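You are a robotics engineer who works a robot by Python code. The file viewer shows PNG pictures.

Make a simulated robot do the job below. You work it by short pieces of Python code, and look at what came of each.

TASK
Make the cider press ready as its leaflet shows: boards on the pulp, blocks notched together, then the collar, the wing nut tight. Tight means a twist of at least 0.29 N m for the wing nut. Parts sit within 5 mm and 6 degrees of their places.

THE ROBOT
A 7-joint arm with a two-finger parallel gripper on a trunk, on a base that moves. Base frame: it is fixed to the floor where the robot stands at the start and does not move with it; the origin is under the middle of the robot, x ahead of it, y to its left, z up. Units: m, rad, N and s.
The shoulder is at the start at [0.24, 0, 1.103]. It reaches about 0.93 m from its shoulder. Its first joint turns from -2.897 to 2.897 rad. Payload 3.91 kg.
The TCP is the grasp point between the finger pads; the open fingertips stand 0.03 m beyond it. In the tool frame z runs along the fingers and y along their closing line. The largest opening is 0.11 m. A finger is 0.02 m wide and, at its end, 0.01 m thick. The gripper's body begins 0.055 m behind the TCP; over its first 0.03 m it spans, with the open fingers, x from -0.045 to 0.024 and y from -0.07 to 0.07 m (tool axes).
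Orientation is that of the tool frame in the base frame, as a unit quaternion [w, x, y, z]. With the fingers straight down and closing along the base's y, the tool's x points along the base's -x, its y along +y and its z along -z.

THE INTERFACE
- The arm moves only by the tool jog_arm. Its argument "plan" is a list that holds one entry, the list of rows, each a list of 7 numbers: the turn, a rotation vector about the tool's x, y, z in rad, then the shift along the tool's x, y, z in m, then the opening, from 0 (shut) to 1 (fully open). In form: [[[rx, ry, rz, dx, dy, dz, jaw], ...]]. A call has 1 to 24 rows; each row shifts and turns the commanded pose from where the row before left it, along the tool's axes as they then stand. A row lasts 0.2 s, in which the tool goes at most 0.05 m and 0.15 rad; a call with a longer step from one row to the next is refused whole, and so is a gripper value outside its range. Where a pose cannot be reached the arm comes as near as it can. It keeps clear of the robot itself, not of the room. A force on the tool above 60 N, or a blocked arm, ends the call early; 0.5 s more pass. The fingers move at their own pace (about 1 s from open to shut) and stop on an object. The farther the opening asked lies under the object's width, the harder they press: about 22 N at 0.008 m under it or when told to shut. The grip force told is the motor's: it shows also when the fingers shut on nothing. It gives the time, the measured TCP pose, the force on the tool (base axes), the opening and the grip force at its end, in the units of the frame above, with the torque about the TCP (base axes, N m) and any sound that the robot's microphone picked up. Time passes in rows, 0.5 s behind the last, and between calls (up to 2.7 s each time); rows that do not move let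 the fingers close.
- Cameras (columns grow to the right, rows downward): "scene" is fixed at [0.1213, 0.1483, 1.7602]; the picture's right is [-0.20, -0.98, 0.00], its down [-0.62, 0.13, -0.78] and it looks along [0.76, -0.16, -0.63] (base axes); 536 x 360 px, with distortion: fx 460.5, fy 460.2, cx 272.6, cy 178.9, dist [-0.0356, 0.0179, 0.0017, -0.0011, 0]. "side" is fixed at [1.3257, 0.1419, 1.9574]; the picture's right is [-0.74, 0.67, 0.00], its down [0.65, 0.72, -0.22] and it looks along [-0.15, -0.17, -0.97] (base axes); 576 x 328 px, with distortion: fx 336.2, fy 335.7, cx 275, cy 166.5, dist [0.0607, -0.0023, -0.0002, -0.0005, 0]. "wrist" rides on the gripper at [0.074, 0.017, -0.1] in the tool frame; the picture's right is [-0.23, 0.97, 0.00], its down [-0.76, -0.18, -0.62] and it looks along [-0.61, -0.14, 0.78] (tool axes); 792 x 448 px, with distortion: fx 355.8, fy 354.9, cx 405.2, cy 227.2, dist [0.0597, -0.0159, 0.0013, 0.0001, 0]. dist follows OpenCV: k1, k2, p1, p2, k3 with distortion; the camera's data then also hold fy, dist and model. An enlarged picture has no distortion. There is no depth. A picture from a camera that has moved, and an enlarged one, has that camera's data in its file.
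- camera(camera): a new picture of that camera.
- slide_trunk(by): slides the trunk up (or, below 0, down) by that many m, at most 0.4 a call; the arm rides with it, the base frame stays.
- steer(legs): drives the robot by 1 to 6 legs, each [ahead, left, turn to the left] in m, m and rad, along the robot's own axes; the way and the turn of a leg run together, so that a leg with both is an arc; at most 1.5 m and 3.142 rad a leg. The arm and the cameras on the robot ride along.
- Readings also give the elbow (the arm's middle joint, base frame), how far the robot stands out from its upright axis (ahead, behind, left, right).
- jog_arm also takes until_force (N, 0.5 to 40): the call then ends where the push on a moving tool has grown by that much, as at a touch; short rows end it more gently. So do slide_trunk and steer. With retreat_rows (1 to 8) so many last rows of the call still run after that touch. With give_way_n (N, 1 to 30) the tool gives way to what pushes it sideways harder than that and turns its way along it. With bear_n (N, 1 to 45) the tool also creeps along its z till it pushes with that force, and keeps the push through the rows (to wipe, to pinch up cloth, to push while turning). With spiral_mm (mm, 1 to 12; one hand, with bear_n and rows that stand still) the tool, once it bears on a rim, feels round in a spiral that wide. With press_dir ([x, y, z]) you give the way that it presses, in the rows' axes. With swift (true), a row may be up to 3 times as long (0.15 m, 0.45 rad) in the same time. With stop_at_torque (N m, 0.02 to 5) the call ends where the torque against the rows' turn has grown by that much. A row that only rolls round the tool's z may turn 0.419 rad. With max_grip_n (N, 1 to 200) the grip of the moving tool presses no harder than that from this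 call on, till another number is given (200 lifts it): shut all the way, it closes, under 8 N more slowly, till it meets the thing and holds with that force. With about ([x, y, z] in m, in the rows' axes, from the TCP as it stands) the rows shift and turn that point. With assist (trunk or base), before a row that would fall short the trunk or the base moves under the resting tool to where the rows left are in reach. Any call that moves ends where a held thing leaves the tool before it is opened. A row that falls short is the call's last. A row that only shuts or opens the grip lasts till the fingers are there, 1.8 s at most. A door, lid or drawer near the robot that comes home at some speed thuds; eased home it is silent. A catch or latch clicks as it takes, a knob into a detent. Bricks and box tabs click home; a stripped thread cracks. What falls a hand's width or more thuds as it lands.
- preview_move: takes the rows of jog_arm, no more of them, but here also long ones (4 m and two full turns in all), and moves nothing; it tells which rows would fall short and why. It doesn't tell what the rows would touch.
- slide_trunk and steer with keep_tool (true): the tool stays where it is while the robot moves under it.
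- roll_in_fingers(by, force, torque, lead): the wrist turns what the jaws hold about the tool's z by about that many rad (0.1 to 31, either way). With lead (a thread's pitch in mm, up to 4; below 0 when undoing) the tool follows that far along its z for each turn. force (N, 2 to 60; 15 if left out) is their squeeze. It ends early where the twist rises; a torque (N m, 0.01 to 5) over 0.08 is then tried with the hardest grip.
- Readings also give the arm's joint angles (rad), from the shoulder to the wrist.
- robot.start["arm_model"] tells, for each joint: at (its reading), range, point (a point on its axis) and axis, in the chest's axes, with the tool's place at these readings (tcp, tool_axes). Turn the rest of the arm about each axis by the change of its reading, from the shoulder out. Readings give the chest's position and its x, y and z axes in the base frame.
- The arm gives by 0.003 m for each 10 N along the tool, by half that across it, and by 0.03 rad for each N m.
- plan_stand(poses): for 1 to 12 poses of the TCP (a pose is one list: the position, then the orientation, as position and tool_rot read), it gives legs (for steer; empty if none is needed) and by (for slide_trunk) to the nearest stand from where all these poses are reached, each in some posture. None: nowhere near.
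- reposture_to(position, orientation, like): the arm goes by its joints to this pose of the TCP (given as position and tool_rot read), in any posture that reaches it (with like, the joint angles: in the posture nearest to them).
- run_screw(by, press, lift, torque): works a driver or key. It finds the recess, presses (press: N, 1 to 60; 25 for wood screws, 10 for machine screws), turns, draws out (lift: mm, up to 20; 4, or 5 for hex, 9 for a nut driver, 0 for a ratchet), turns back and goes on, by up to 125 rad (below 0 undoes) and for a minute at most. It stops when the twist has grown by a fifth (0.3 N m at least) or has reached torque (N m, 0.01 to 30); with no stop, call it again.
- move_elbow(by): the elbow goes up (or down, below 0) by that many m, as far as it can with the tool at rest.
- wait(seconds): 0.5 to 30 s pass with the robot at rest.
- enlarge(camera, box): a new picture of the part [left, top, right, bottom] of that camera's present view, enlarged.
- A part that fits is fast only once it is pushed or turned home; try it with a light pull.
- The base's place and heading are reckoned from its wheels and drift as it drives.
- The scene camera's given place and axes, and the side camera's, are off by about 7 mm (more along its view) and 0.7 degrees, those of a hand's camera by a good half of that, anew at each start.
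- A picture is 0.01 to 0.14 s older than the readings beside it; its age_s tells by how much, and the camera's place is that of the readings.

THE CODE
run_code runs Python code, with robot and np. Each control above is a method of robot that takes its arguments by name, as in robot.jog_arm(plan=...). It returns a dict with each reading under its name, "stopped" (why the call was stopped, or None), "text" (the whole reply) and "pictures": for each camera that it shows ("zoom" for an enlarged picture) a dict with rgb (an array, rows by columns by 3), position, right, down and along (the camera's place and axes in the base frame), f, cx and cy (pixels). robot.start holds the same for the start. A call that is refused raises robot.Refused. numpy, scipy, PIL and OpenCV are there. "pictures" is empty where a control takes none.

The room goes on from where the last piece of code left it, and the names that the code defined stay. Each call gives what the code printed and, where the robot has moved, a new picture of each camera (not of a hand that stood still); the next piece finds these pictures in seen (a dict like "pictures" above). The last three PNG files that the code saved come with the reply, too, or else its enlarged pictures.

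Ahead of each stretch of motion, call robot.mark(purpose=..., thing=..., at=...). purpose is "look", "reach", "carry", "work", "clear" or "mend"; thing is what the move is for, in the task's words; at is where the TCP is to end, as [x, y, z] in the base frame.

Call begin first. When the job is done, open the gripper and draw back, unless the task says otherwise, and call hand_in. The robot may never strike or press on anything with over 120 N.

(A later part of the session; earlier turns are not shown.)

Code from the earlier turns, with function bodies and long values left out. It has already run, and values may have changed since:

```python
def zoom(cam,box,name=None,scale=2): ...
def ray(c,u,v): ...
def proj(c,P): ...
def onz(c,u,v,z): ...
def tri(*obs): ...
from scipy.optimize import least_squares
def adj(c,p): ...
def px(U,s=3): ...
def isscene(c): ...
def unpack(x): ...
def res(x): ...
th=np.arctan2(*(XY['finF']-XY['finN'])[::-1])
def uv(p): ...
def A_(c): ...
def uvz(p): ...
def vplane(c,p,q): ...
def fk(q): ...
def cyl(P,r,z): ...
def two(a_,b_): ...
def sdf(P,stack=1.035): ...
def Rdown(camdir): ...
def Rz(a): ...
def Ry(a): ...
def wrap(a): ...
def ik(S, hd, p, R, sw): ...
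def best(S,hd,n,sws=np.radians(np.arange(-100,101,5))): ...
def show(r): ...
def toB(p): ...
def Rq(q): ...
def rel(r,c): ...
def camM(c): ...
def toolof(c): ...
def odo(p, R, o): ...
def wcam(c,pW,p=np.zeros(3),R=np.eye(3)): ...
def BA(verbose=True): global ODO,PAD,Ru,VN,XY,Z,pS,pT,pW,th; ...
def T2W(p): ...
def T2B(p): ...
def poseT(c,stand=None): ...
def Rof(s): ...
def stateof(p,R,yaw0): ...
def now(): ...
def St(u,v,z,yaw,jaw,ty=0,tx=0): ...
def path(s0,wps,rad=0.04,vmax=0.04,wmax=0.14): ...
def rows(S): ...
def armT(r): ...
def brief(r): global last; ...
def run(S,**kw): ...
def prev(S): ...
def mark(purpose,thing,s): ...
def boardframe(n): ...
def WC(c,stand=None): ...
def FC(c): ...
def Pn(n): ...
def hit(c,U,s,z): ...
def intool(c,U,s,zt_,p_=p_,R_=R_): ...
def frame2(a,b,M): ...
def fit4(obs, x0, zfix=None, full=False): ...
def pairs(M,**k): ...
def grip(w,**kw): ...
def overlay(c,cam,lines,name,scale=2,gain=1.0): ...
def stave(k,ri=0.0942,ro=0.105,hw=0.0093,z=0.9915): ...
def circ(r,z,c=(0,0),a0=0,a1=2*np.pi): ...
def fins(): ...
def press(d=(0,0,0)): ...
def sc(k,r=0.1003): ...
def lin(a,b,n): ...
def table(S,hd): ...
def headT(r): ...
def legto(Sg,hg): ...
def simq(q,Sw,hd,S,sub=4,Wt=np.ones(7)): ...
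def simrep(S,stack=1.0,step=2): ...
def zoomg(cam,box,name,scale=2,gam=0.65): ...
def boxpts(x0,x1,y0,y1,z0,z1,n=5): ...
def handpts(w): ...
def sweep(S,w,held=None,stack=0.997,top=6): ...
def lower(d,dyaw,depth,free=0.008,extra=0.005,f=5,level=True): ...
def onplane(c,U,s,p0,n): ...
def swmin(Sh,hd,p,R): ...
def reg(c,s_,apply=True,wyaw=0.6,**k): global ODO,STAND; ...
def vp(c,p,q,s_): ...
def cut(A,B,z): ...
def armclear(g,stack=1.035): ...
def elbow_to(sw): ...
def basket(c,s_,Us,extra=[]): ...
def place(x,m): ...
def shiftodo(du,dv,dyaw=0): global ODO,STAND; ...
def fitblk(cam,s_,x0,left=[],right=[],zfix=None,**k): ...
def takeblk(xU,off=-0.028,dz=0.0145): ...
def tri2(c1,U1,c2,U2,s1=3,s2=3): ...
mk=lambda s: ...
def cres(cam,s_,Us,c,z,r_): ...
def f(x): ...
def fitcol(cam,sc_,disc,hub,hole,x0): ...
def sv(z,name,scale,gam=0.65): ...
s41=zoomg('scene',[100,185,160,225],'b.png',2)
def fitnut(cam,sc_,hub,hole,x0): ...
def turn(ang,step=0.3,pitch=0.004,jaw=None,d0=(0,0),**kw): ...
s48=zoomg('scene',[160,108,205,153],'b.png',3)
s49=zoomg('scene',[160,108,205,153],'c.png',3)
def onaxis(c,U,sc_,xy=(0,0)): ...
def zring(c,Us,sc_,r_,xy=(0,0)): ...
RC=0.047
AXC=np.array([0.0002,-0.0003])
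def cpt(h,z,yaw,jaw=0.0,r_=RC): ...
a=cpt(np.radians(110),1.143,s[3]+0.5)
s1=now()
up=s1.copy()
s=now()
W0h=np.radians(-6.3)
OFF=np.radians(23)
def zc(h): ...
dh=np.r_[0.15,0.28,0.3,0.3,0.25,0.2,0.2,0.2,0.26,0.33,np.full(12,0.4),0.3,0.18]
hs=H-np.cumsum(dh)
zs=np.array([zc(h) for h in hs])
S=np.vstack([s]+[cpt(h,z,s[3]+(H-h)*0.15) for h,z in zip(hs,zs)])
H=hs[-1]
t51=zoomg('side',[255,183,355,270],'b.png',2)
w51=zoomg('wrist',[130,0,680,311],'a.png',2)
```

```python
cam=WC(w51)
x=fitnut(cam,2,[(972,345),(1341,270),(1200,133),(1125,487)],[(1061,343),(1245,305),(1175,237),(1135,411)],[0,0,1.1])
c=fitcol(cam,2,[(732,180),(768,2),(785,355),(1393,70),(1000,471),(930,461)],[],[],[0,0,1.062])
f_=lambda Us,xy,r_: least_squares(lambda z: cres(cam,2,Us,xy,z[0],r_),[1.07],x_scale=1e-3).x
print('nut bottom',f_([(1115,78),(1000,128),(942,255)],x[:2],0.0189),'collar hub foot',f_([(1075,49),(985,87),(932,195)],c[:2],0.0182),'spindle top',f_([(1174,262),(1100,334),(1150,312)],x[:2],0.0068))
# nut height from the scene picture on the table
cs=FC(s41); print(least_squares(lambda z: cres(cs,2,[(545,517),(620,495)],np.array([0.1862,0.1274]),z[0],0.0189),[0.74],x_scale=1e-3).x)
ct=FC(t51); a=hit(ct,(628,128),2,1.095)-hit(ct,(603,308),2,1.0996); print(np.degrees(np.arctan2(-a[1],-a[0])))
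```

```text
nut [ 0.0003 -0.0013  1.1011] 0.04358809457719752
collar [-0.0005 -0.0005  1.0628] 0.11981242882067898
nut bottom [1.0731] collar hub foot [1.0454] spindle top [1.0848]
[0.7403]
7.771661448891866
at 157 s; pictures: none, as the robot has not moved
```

```python
s=now()
dh=np.r_[0.2,0.35,np.full(20,0.47),0.35,0.2]; hs=H-np.cumsum(dh)
S=np.vstack([s]+[cpt(h,zc(h),s[3]+(H-h)*0.12) for h in hs]); print(dh.sum(),np.degrees(hs[-1])%360)
p=prev(S); assert 'every row is in reach' in p['text']
mark('work','wing nut',S[-1])
r=run(S); H=hs[-1]
s52=zoomg('scene',[160,108,205,153],'c.png',2); t52=zoomg('side',[255,183,355,270],'b.png',2); w52=zoomg('wrist',[130,0,680,311],'a.png',2)
```

```text
10.5 147.8798699618809
24 rows; every row is in reach
t 162.4 T [-0.0395  0.0271  1.1025] [-19.69   0.46   0.09] F [0.5 0.1 0.2] M [ 0.06 -0.02  0.02] grip 0.0 17.1 | q [-1.29, 1.899, 1.319, 2.136, 1.164, 1.592, -0.326] sw 80 S [-0.396 -0.112  1.159] stop None ["joints allow a turn about the tool's z of: [3.316, -0.873]"]
at 162 s; pictures: scene, wrist, side, c.png, b.png, a.png
```

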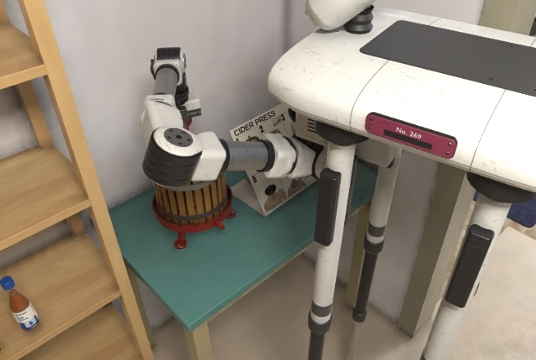

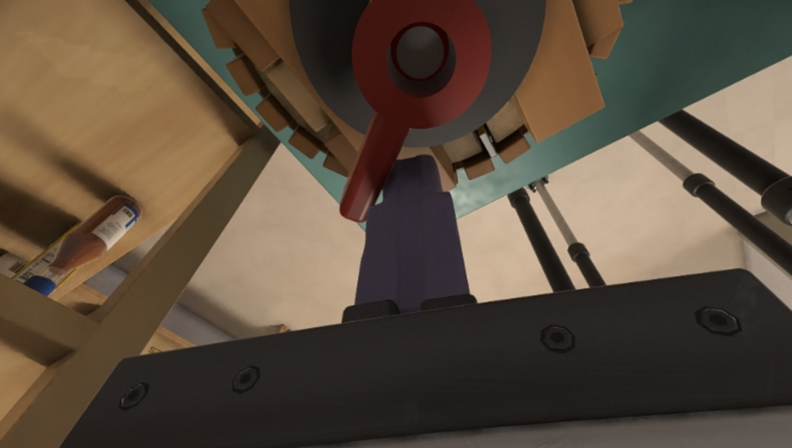

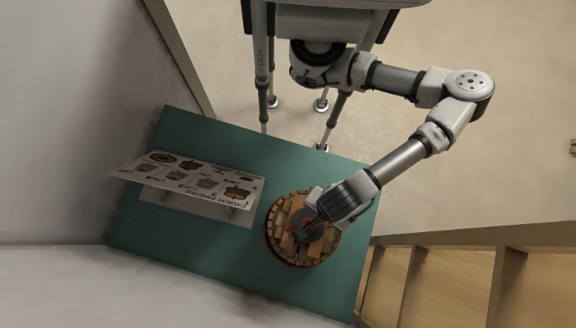

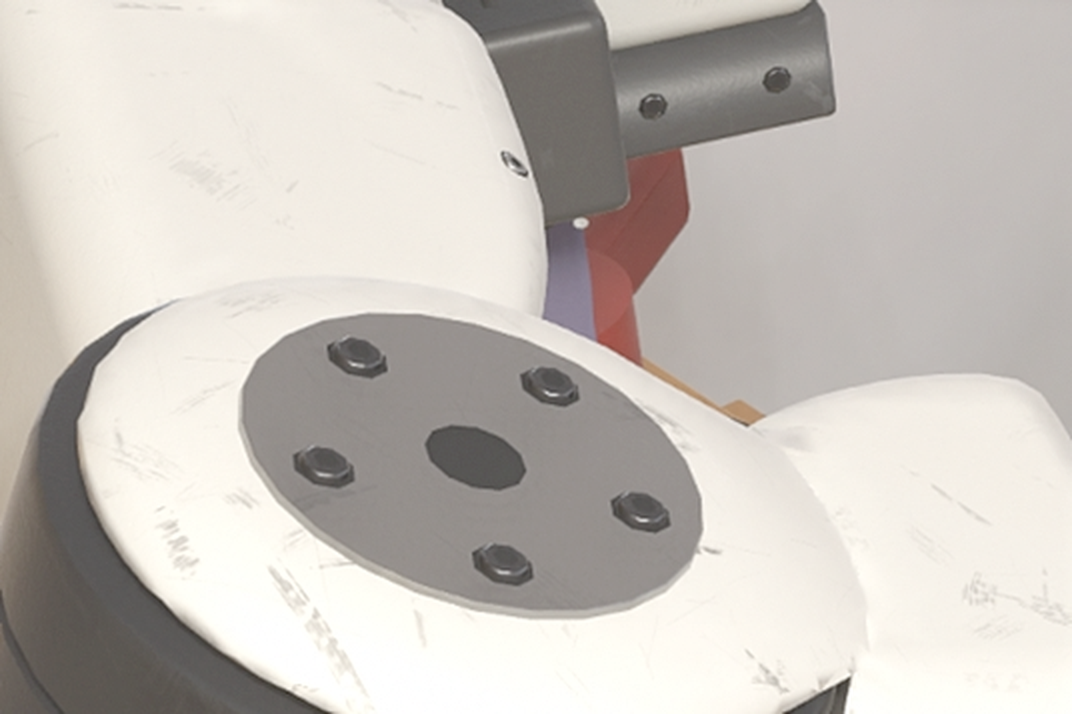

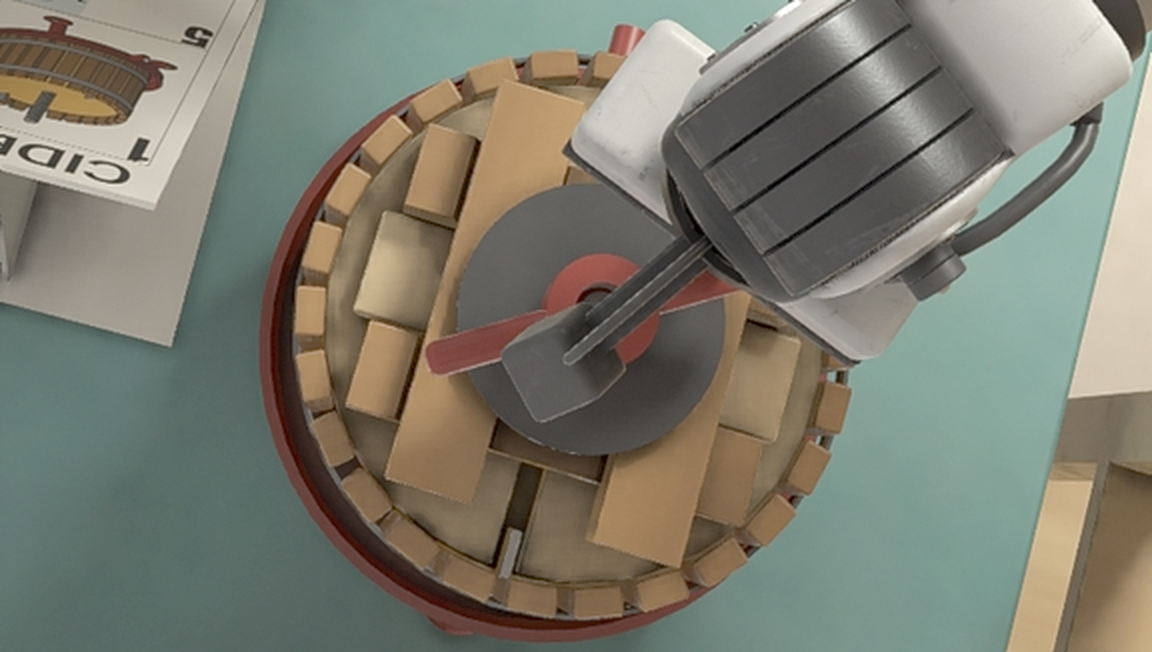

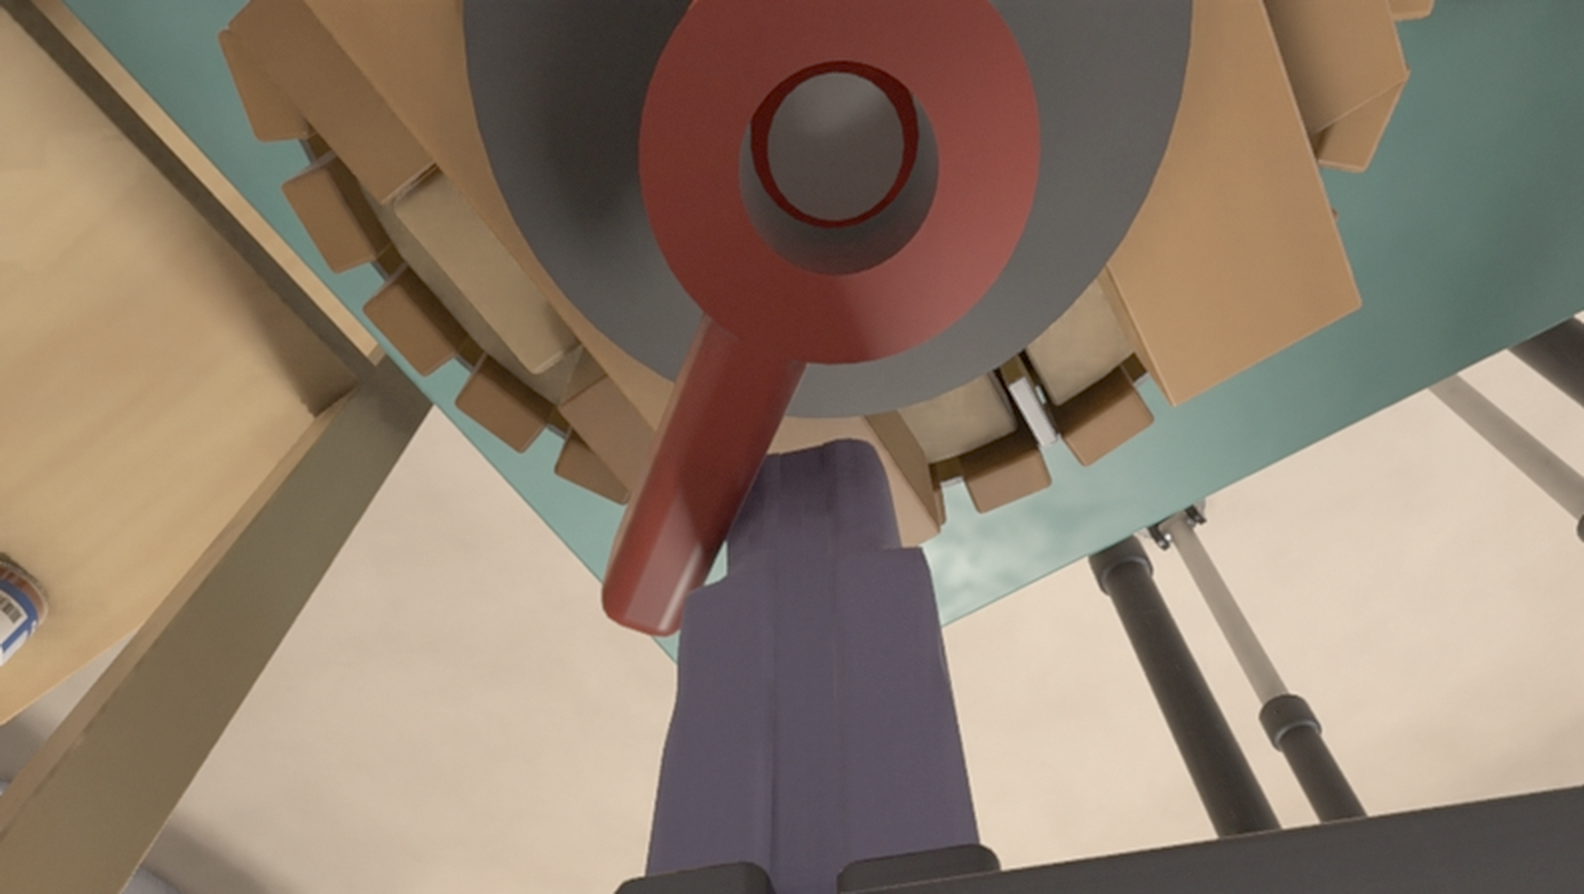

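```python
cs=FC(s49)
for xy in [(-0.001,0.0008),(-0.0008,0.0012),(-0.0012,0.0)]:
    xy=np.array(xy)+[0,0.0002]
    print(xy,'hole',zring(s49,[(826,720)],3,0.0099,xy),'hub',zring(s49,[(815,756)],3,0.0182,xy),'foot+20',zring(s49,[(835,898)],3,0.0182,xy)+0.0201,'disc front',zring(s49,[(780,1045)],3,0.048,xy)+0.0201,'disc back',zring(s48,[(1000,601)],3,0.048,xy)+0.0201)
cam=WC(w52)
x=fitnut(cam,2,[(639,160),(1040,140),(835,364),(690,2),(992,2)],[(739,170),(939,160),(840,61),(838,275)],[0,0,1.1])
s_=least_squares(lambda z: cres(cam,2,[(767,148),(904,143),(836,71),(835,220)],x[:2],z[0],z[1]),[1.08,0.007],x_scale=1e-3); print(s_.x, x[2]-s_.x[0])
c=fitcol(cam,2,[(462,10),(1191,10),(835,418),(540,272),(1107,270)],[],[],[0,0,1.062]); print('gap',x[2]-0.0278-c[2])
ct=FC(t52); a=hit(ct,(427,360),2,1.088)-np.array([-0.0003,0.0001,0]); print(np.degrees(np.arctan2(-a[1],-a[0])))
```

```text
[-0.001  0.001] hole [1.0624] hub [1.063] foot+20 [1.0631] disc front [1.063] disc back [1.1164]
[-0.0008  0.0014] hole [1.0624] hub [1.063] foot+20 [1.0631] disc front [1.0631] disc back [1.1163]
[-0.0012  0.0002] hole [1.0623] hub [1.0627] foot+20 [1.0629] disc front [1.0627] disc back [1.1165]
nut [ 0.0016 -0.0006  1.0943] 0.09340464315583442
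[1.0843 0.007 ] 0.009970209602029323
collar [0.0003 0.0007 1.063 ] 0.34803120612421473
gap 0.003466902983867426
123.10629919410717
at 162 s; pictures: none, as the robot has not moved
```

```python
def twist(r,s=None):
    s=now() if s is None else s
    F=Rz(-th)@np.array(r['contact_force']); M=Rz(-th)@np.array(r['ft_torque']); p=s[:2]-AXC
    return p[0]*F[1]-p[1]*F[0]+M[2]
s=now(); dh=np.r_[0.2,0.35,0.4,0.3,0.2,0.1]; hs=H-np.cumsum(dh)
S=np.vstack([s]+[cpt(h,zc(h),s[3]+(H-h)*0.12) for h in hs])
mark('work','wing nut',cpt(H-3.3,zc(H-3.3),0))
r=run(S); H=hs[-1]; print('twist',twist(r))
for k in range(3):
    if abs(twist(r))>0.12: break
    s=now(); hs=H-0.075*np.arange(1,25)
    S=np.vstack([s]+[cpt(h,zc(h),s[3]) for h in hs])
    r=run(S,until_force=3.5); s=now(); print('twist',twist(r,s))
    if r['stopped']:
        H=hs[0]+wrap(np.arctan2(s[1]-AXC[1],s[0]-AXC[0])-hs[0]); break
    H=hs[-1]
print(H,np.degrees(H)%360)
s53=zoomg('scene',[160,108,205,153],'c.png',3); t53=zoomg('side',[255,183,355,270],'b.png',2); w53=zoomg('wrist',[130,0,680,311],'a.png',2)
```

```text
t 163.9 T [0.0234 0.038  1.1002] [-8.99 -0.36  0.3 ] F [-1.2  0.2  0.9] M [ 0.02  0.02 -0.01] grip 0.0 17.3 | q [-1.136, 1.927, 1.424, 1.92, 1.189, 1.588, -0.433] sw 77 S [-0.396 -0.112  1.159] stop None ["joints allow a turn about the tool's z of: [3.491, -2.618]"]
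twist 0.03892925032654943
t 169.1 T [ 0.0343 -0.0323  1.1049] [-9.01  0.03  0.17] F [0.6 1.8 0.8] M [ 0.01 -0.02 -0.04] grip 0.0 17.0 | q [-0.99, 1.897, 1.388, 1.948, 1.203, 1.614, -0.616] sw 80 S [-0.396 -0.112  1.159] stop None ["joints allow a turn about the tool's z of: [3.665, -2.443]"]
twist 0.04243889582089289
t 170.9 T [ 0.0227 -0.0424  1.1001] [-9.03  0.2  -0.56] F [0.4 0.9 0.2] M [-0.02  0.01  0.03] grip 0.0 17.8 | q [-1.004, 1.892, 1.379, 1.998, 1.194, 1.595, -0.651] sw 80 S [-0.396 -0.112  1.159] stop stopped in row 6: the force on the tool changed by as much as was asked; the commanded pose now lies on the row's line, as far along as the tool got ["joints allow a turn about the tool's z of: [3.665, -2.443]", "stopped in row 6: the force on the tool changed by as much as was asked; the commanded pose now lies on the row's line, as far along as the tool got"]
twist 0.06813760398822802
-19.92988086373268 298.1019403095736
at 171 s; pictures: scene, wrist, side, c.png, b.png, a.png
```

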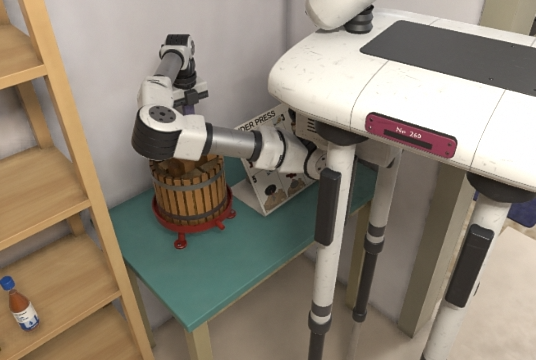

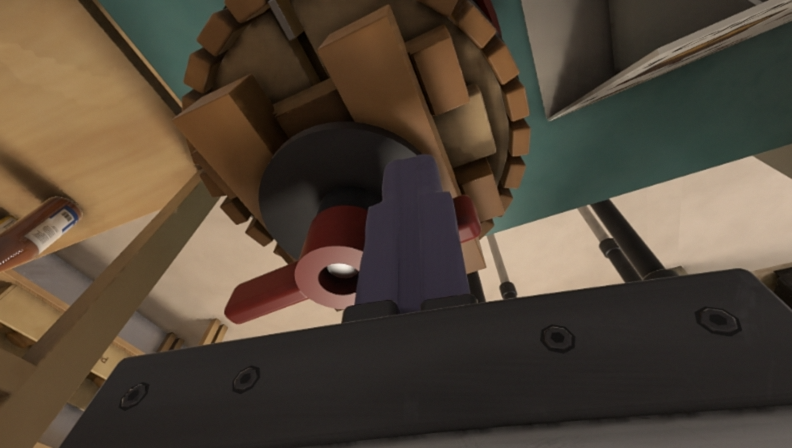

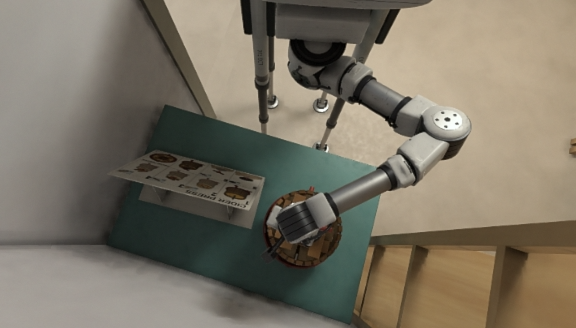

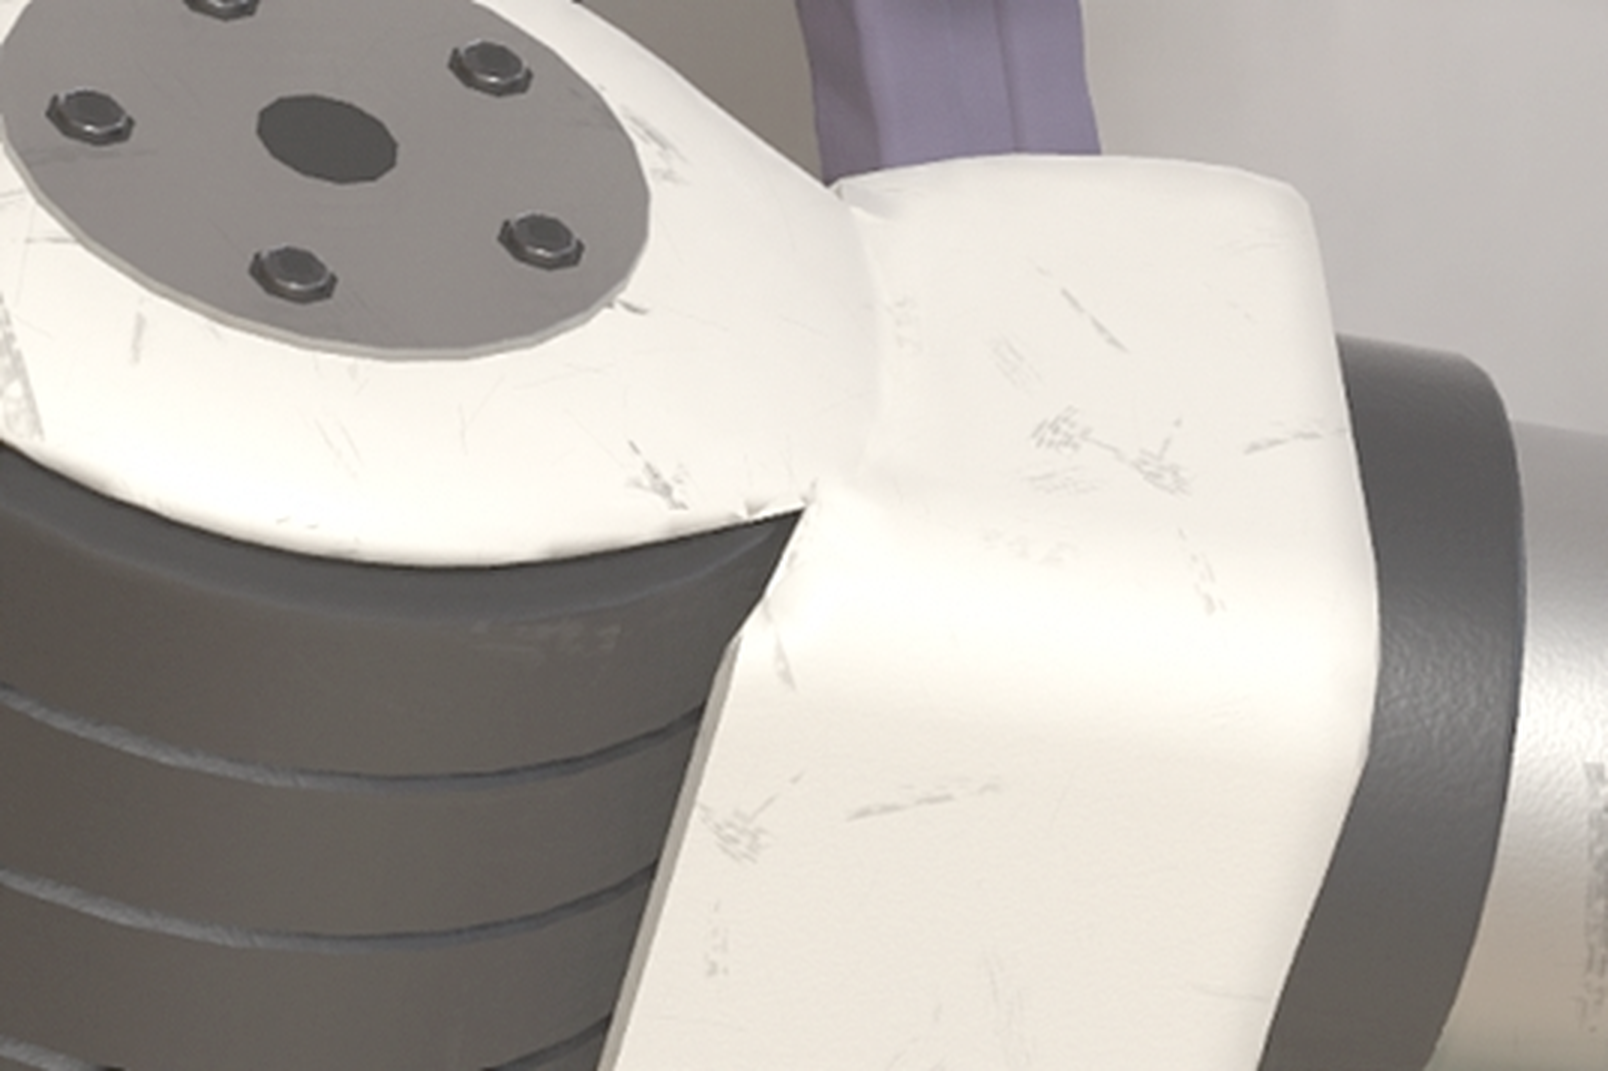

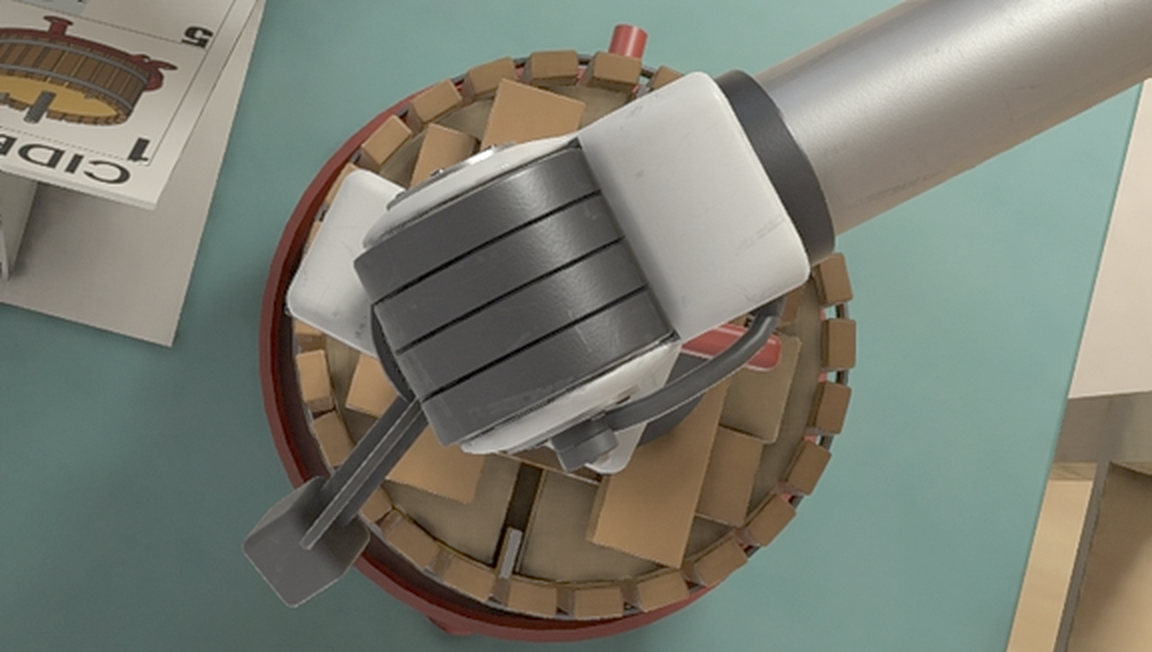

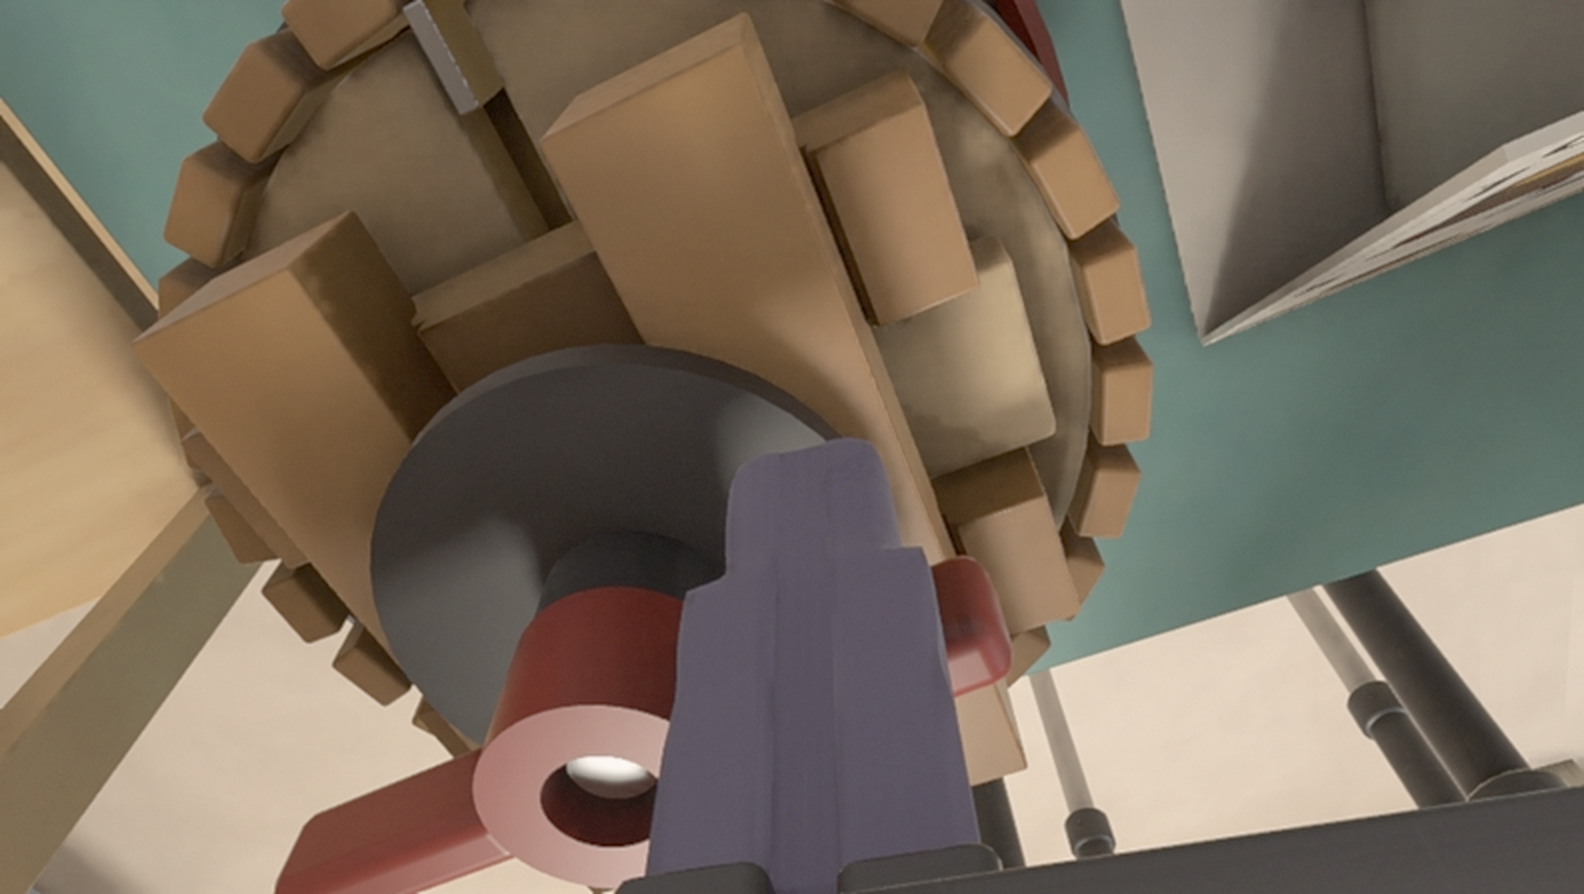

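```python
def tw(r,s):
    F=Rz(-th)@np.array(r['mean force']); M=Rz(-th)@np.array(r['ft_torque']); p=s[:2]-AXC
    return p[0]*F[1]-p[1]*F[0],M[2],F.round(2)
def push(d):
    s=now(); h=np.arctan2(s[1]-AXC[1],s[0]-AXC[0]); n=max(1,int(np.ceil(d/0.0015))); R_=[]
    for k in range(n):
        hk=h-(k+0.5)*d/n/RC; t=np.array([np.sin(hk),-np.cos(hk),0])*d/n
        R_.append([0,0,0]+[float(x) for x in Rof(s).T@t]+[0.0])
    r=robot.jog_arm(plan=[R_+[[0,0,0,0,0,0,0.0]]*3]); s=brief(r); out=tw(r,s)
    print('  heading',np.degrees(np.arctan2(s[1]-AXC[1],s[0]-AXC[0])).round(1),'twist mean',out,'end',twist(r,s)); return r,twist(r,s)
mark('work','wing nut',cpt(H-0.2,zc(H),0))
r,T1=push(0.0015)
t54=zoomg('side',[285,205,345,245],'b.png',2)
```

```text
t 171.8 T [ 0.0205 -0.0436  1.1007] [-9.04  0.28 -0.57] F [ 1.   0.6 -0.2] M [-0.02  0.   -0.03] grip 0.0 17.2 | q [-1.004, 1.894, 1.375, 2.002, 1.19, 1.595, -0.656] sw 80 S [-0.396 -0.112  1.159] stop None ['mean force: [-0.19, 0.06, 0.1]', "joints allow a turn about the tool's z of: [3.665, -2.443]"]
  heading -64.9 twist mean (np.float64(-0.0027906470722598355), np.float64(-0.03), array([-0.13,  0.15,  0.1 ])) end 0.025681130631792212
at 172 s; pictures: scene, wrist, side, b.png
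```

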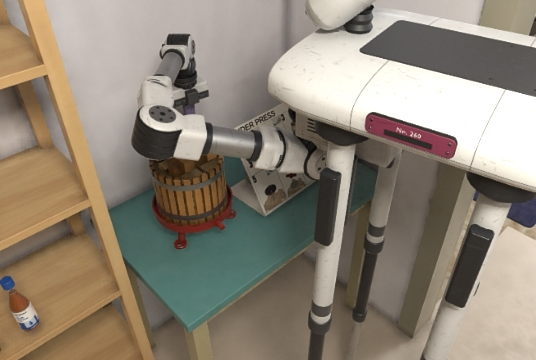

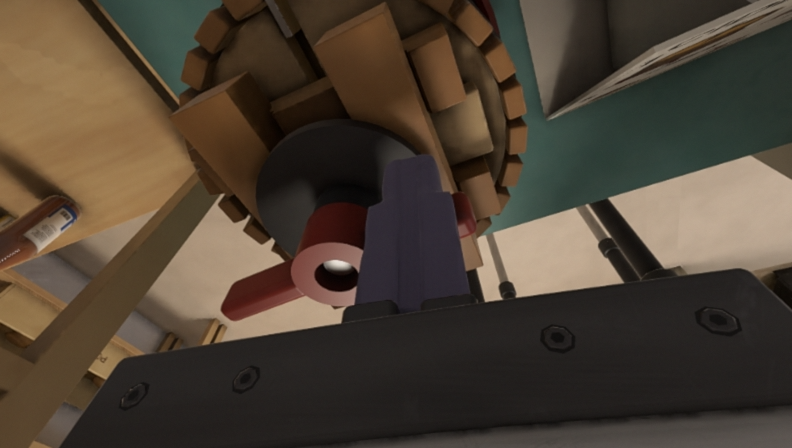

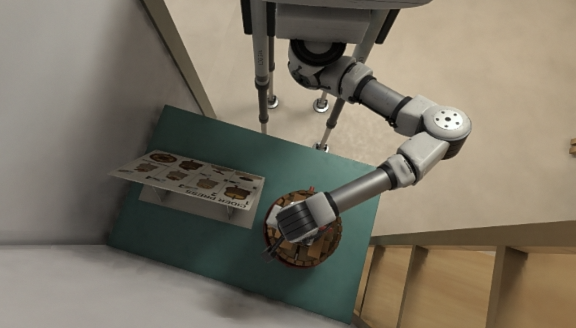

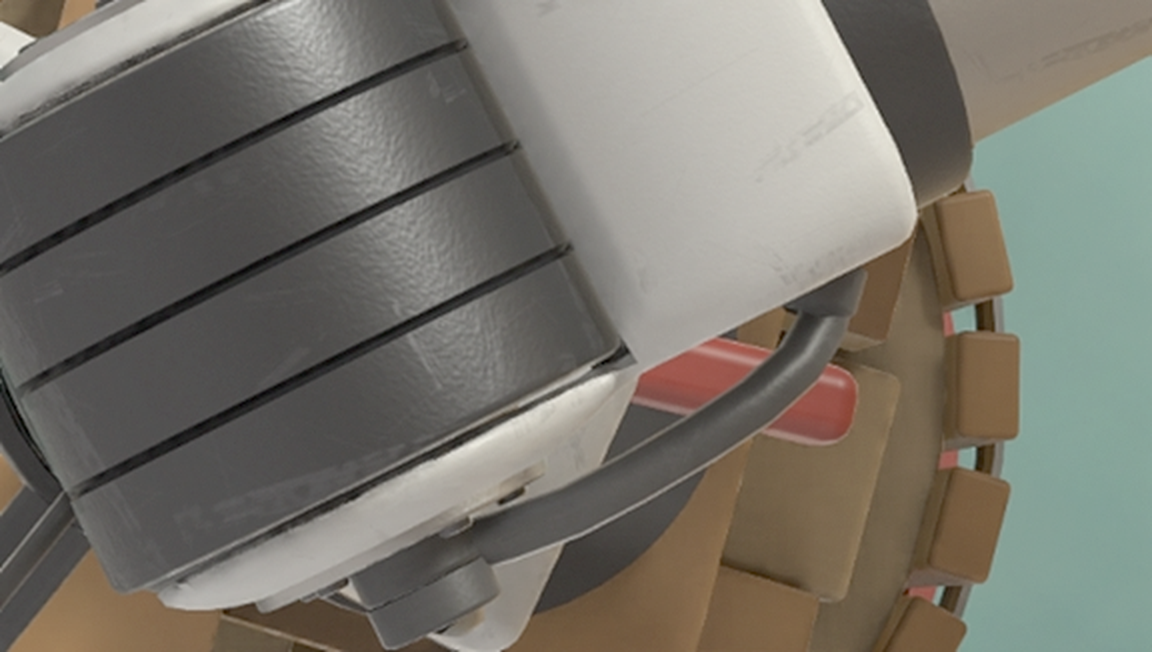

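```python
def wingh(c,U,sc_):
    a=hit(FC(c),U,sc_,1.084)-np.array([-0.0003,0.0001,0]); return np.arctan2(a[1],a[0])
hw=wingh(t54,(856,408),2); print(np.degrees(hw),np.degrees(wingh(t53,(780,352),2)))
s=now(); n_=np.array([np.sin(hw),-np.cos(hw),0]); 
gap=min((Rof(s)@np.array([-0.010,y,0.015])+s[:3]-np.r_[AXC,0])@n_ for y in(-0.008,0.008))-0.006; print(gap)
r,T1=push(float(np.clip(gap+0.0015,0.002,0.005)))
t55=zoomg('side',[285,205,345,245],'b.png',2)
```

```text
94.18086836125988 94.65930152428571
-0.00042549055647116314
t 172.9 T [ 0.021  -0.0442  1.1   ] [-8.89  0.37 -0.6 ] F [1.9 0.7 2.6] M [-0.03 -0.02 -0.03] grip 0.0 17.1 | q [-1.007, 1.894, 1.374, 2.007, 1.19, 1.593, -0.661] sw 80 S [-0.395 -0.112  1.159] stop None ['mean force: [2.06, 1.55, 1.8]', "joints allow a turn about the tool's z of: [3.665, -2.443]"]
  heading -64.7 twist mean (np.float64(0.11862414405465396), np.float64(-0.03), array([2.56, 0.3 , 1.8 ])) end 0.06979743498740282
at 173 s; pictures: scene, wrist, side, b.png
```

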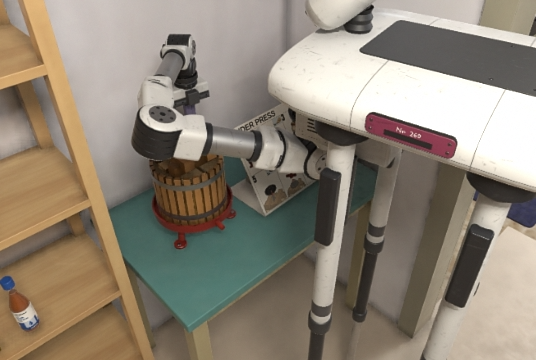

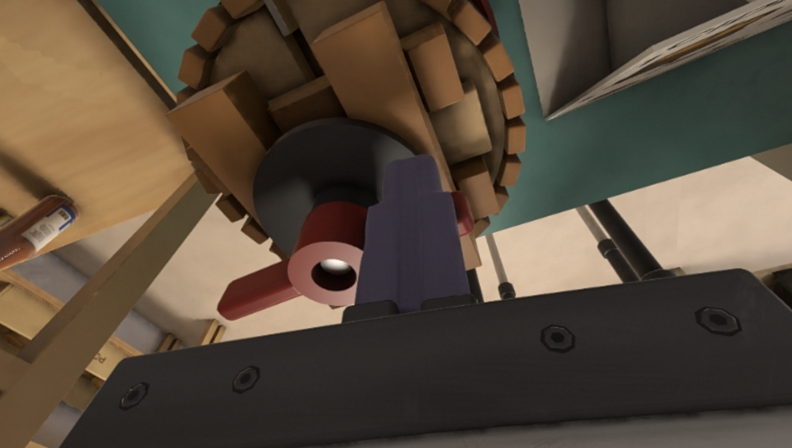

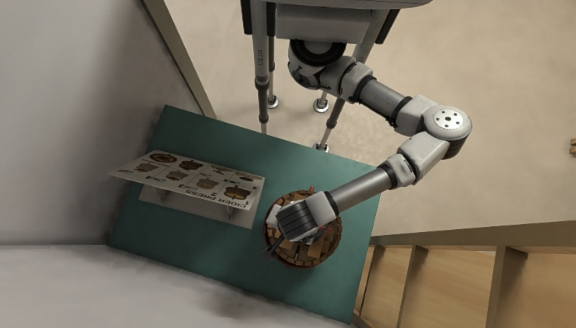

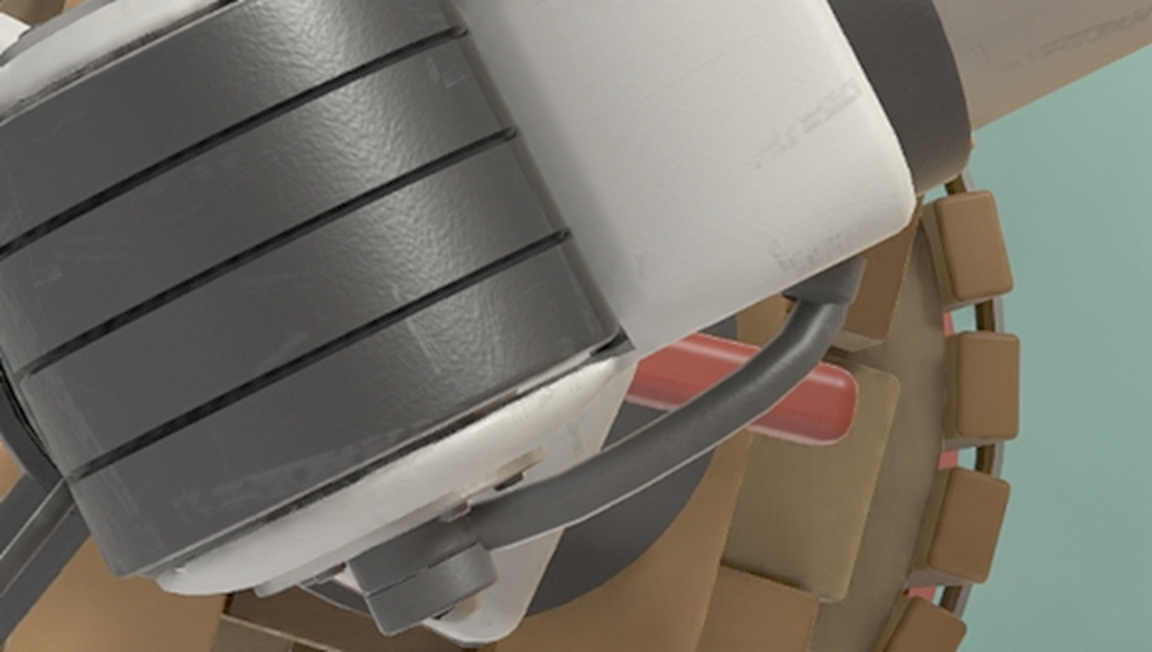

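```python
r,T1=push(0.0015)
t56=zoomg('side',[285,205,345,245],'b.png',2)
```

```text
t 173.8 T [ 0.0208 -0.0442  1.1001] [-8.85  0.42 -0.59] F [ 3.5 -0.7 -0.3] M [-0.04 -0.07  0.06] grip 0.0 17.9 | q [-1.009, 1.894, 1.374, 2.009, 1.192, 1.592, -0.661] sw 80 S [-0.395 -0.112  1.159] stop None ['mean force: [3.41, 1.3, -0.09]', "joints allow a turn about the tool's z of: [3.665, -2.443]"]
  heading -64.9 twist mean (np.float64(0.1457784234841756), np.float64(0.06), array([ 3.6 , -0.6 , -0.09])) end 0.2015051186285945
at 174 s; pictures: scene, wrist, side, b.png
```

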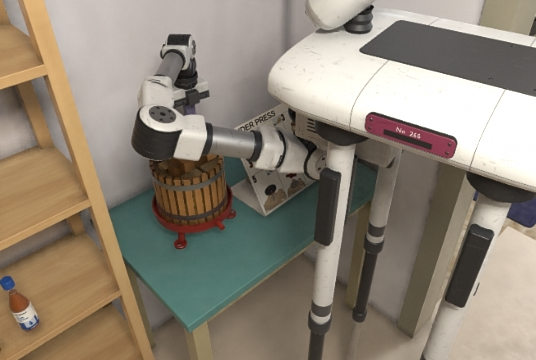

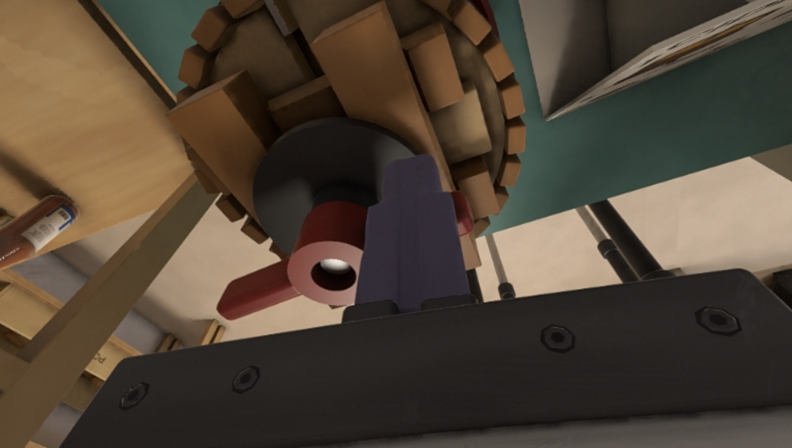

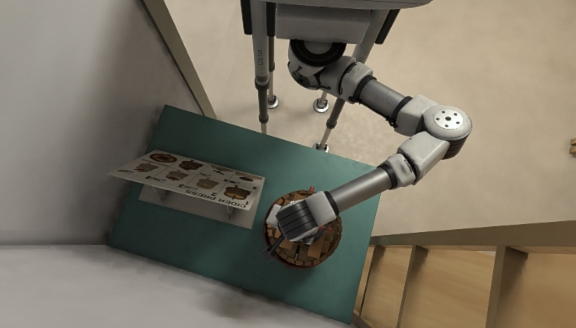

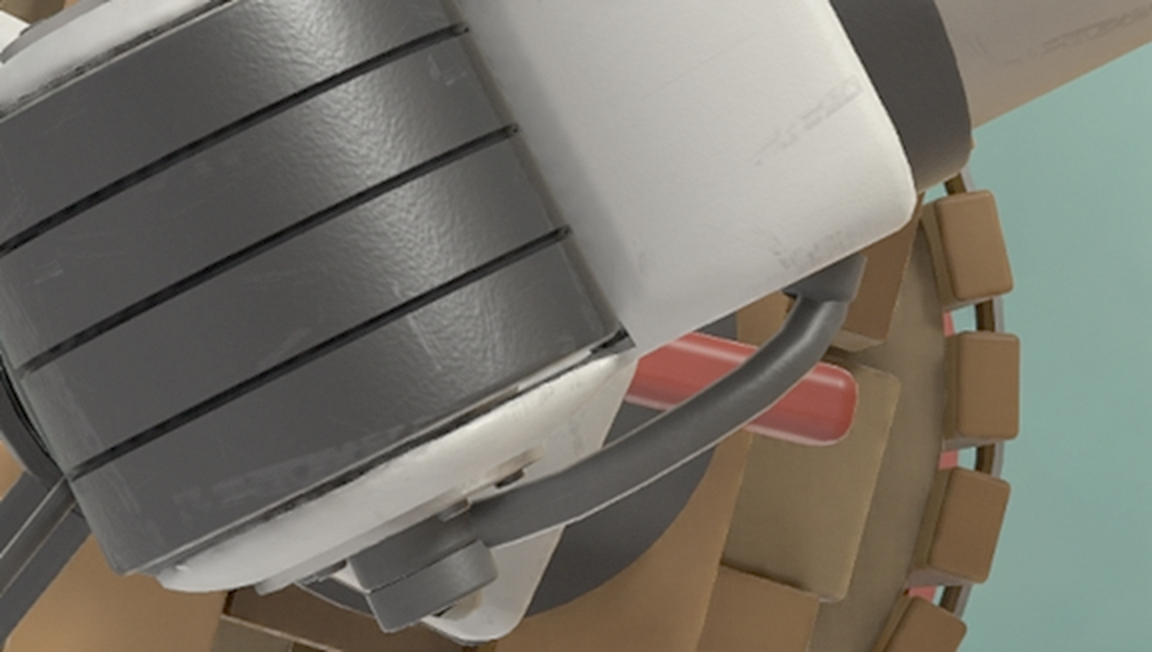

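```python
r,T1=push(0.004)
t57=zoomg('side',[285,205,345,245],'b.png',2)
```

```text
t 175.1 T [ 0.0167 -0.0455  1.0991] [-8.79  0.46 -0.57] F [ 7.4  3.1 -0.4] M [ 0.03 -0.04  0.01] grip 0.0 17.1 | q [-1.014, 1.895, 1.368, 2.021, 1.19, 1.592, -0.668] sw 80 S [-0.395 -0.11   1.16 ] stop None ['mean force: [4.81, 5.27, -0.35]', "joints allow a turn about the tool's z of: [3.665, -2.443]"]
  heading -69.9 twist mean (np.float64(0.3428505760993376), np.float64(0.01), array([ 6.81,  2.12, -0.35])) end 0.3944400818257764
at 175 s; pictures: scene, wrist, side, b.png
```

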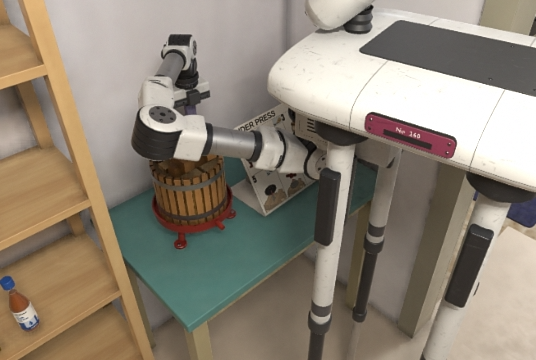

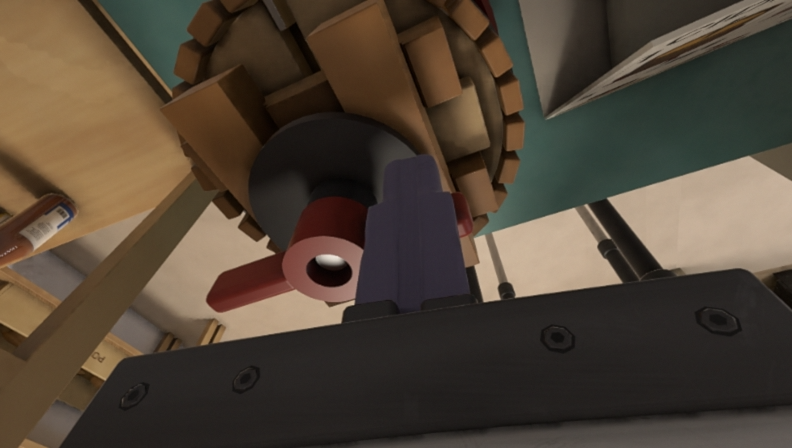

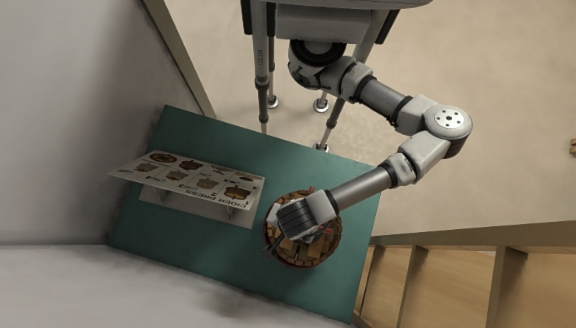

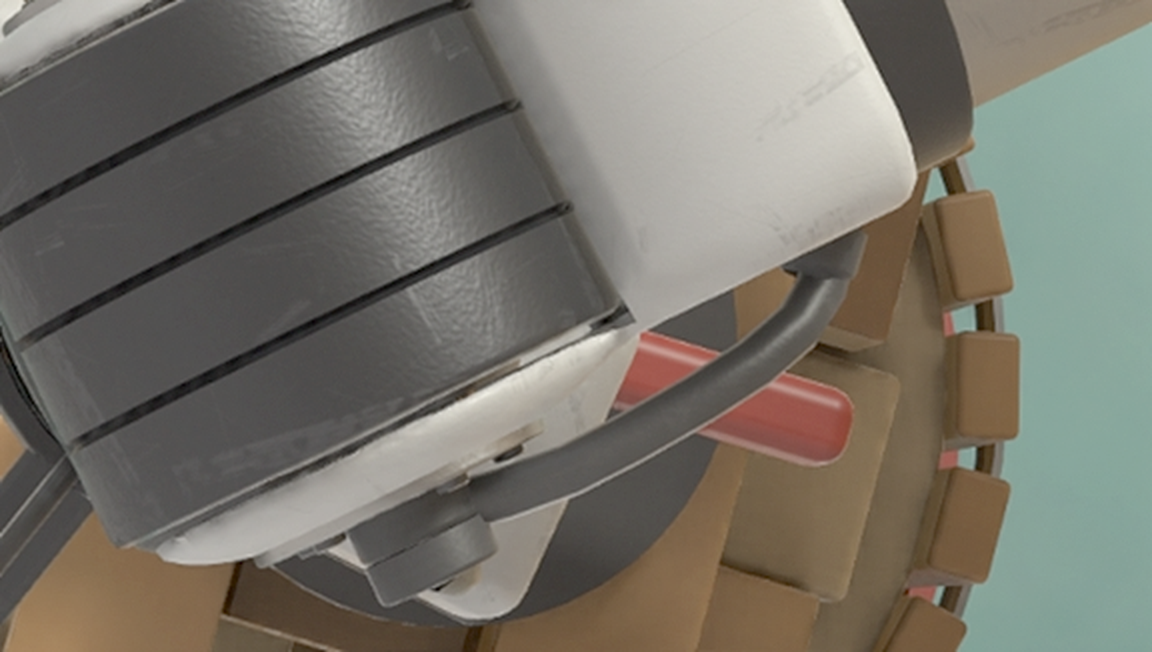

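```python
r,T1=push(0.002)
t58=zoomg('side',[285,205,345,245],'b.png',2)
```

```text
t 176.2 T [ 0.0165 -0.0441  1.1002] [-8.9   0.56 -0.46] F [ 8.5  0.8 -1.9] M [-0.01 -0.12 -0.02] grip 0.0 17.8 | q [-1.018, 1.895, 1.367, 2.026, 1.189, 1.59, -0.672] sw 80 S [-0.395 -0.11   1.16 ] stop None ['mean force: [6.01, 6.13, -1.78]', "joints allow a turn about the tool's z of: [3.665, -2.443]"]
  heading -69.6 twist mean (np.float64(0.4000302988042398), np.float64(-0.02), array([ 8.28,  2.26, -1.78])) end 0.36543433598449154
at 176 s; pictures: scene, wrist, side, b.png
```

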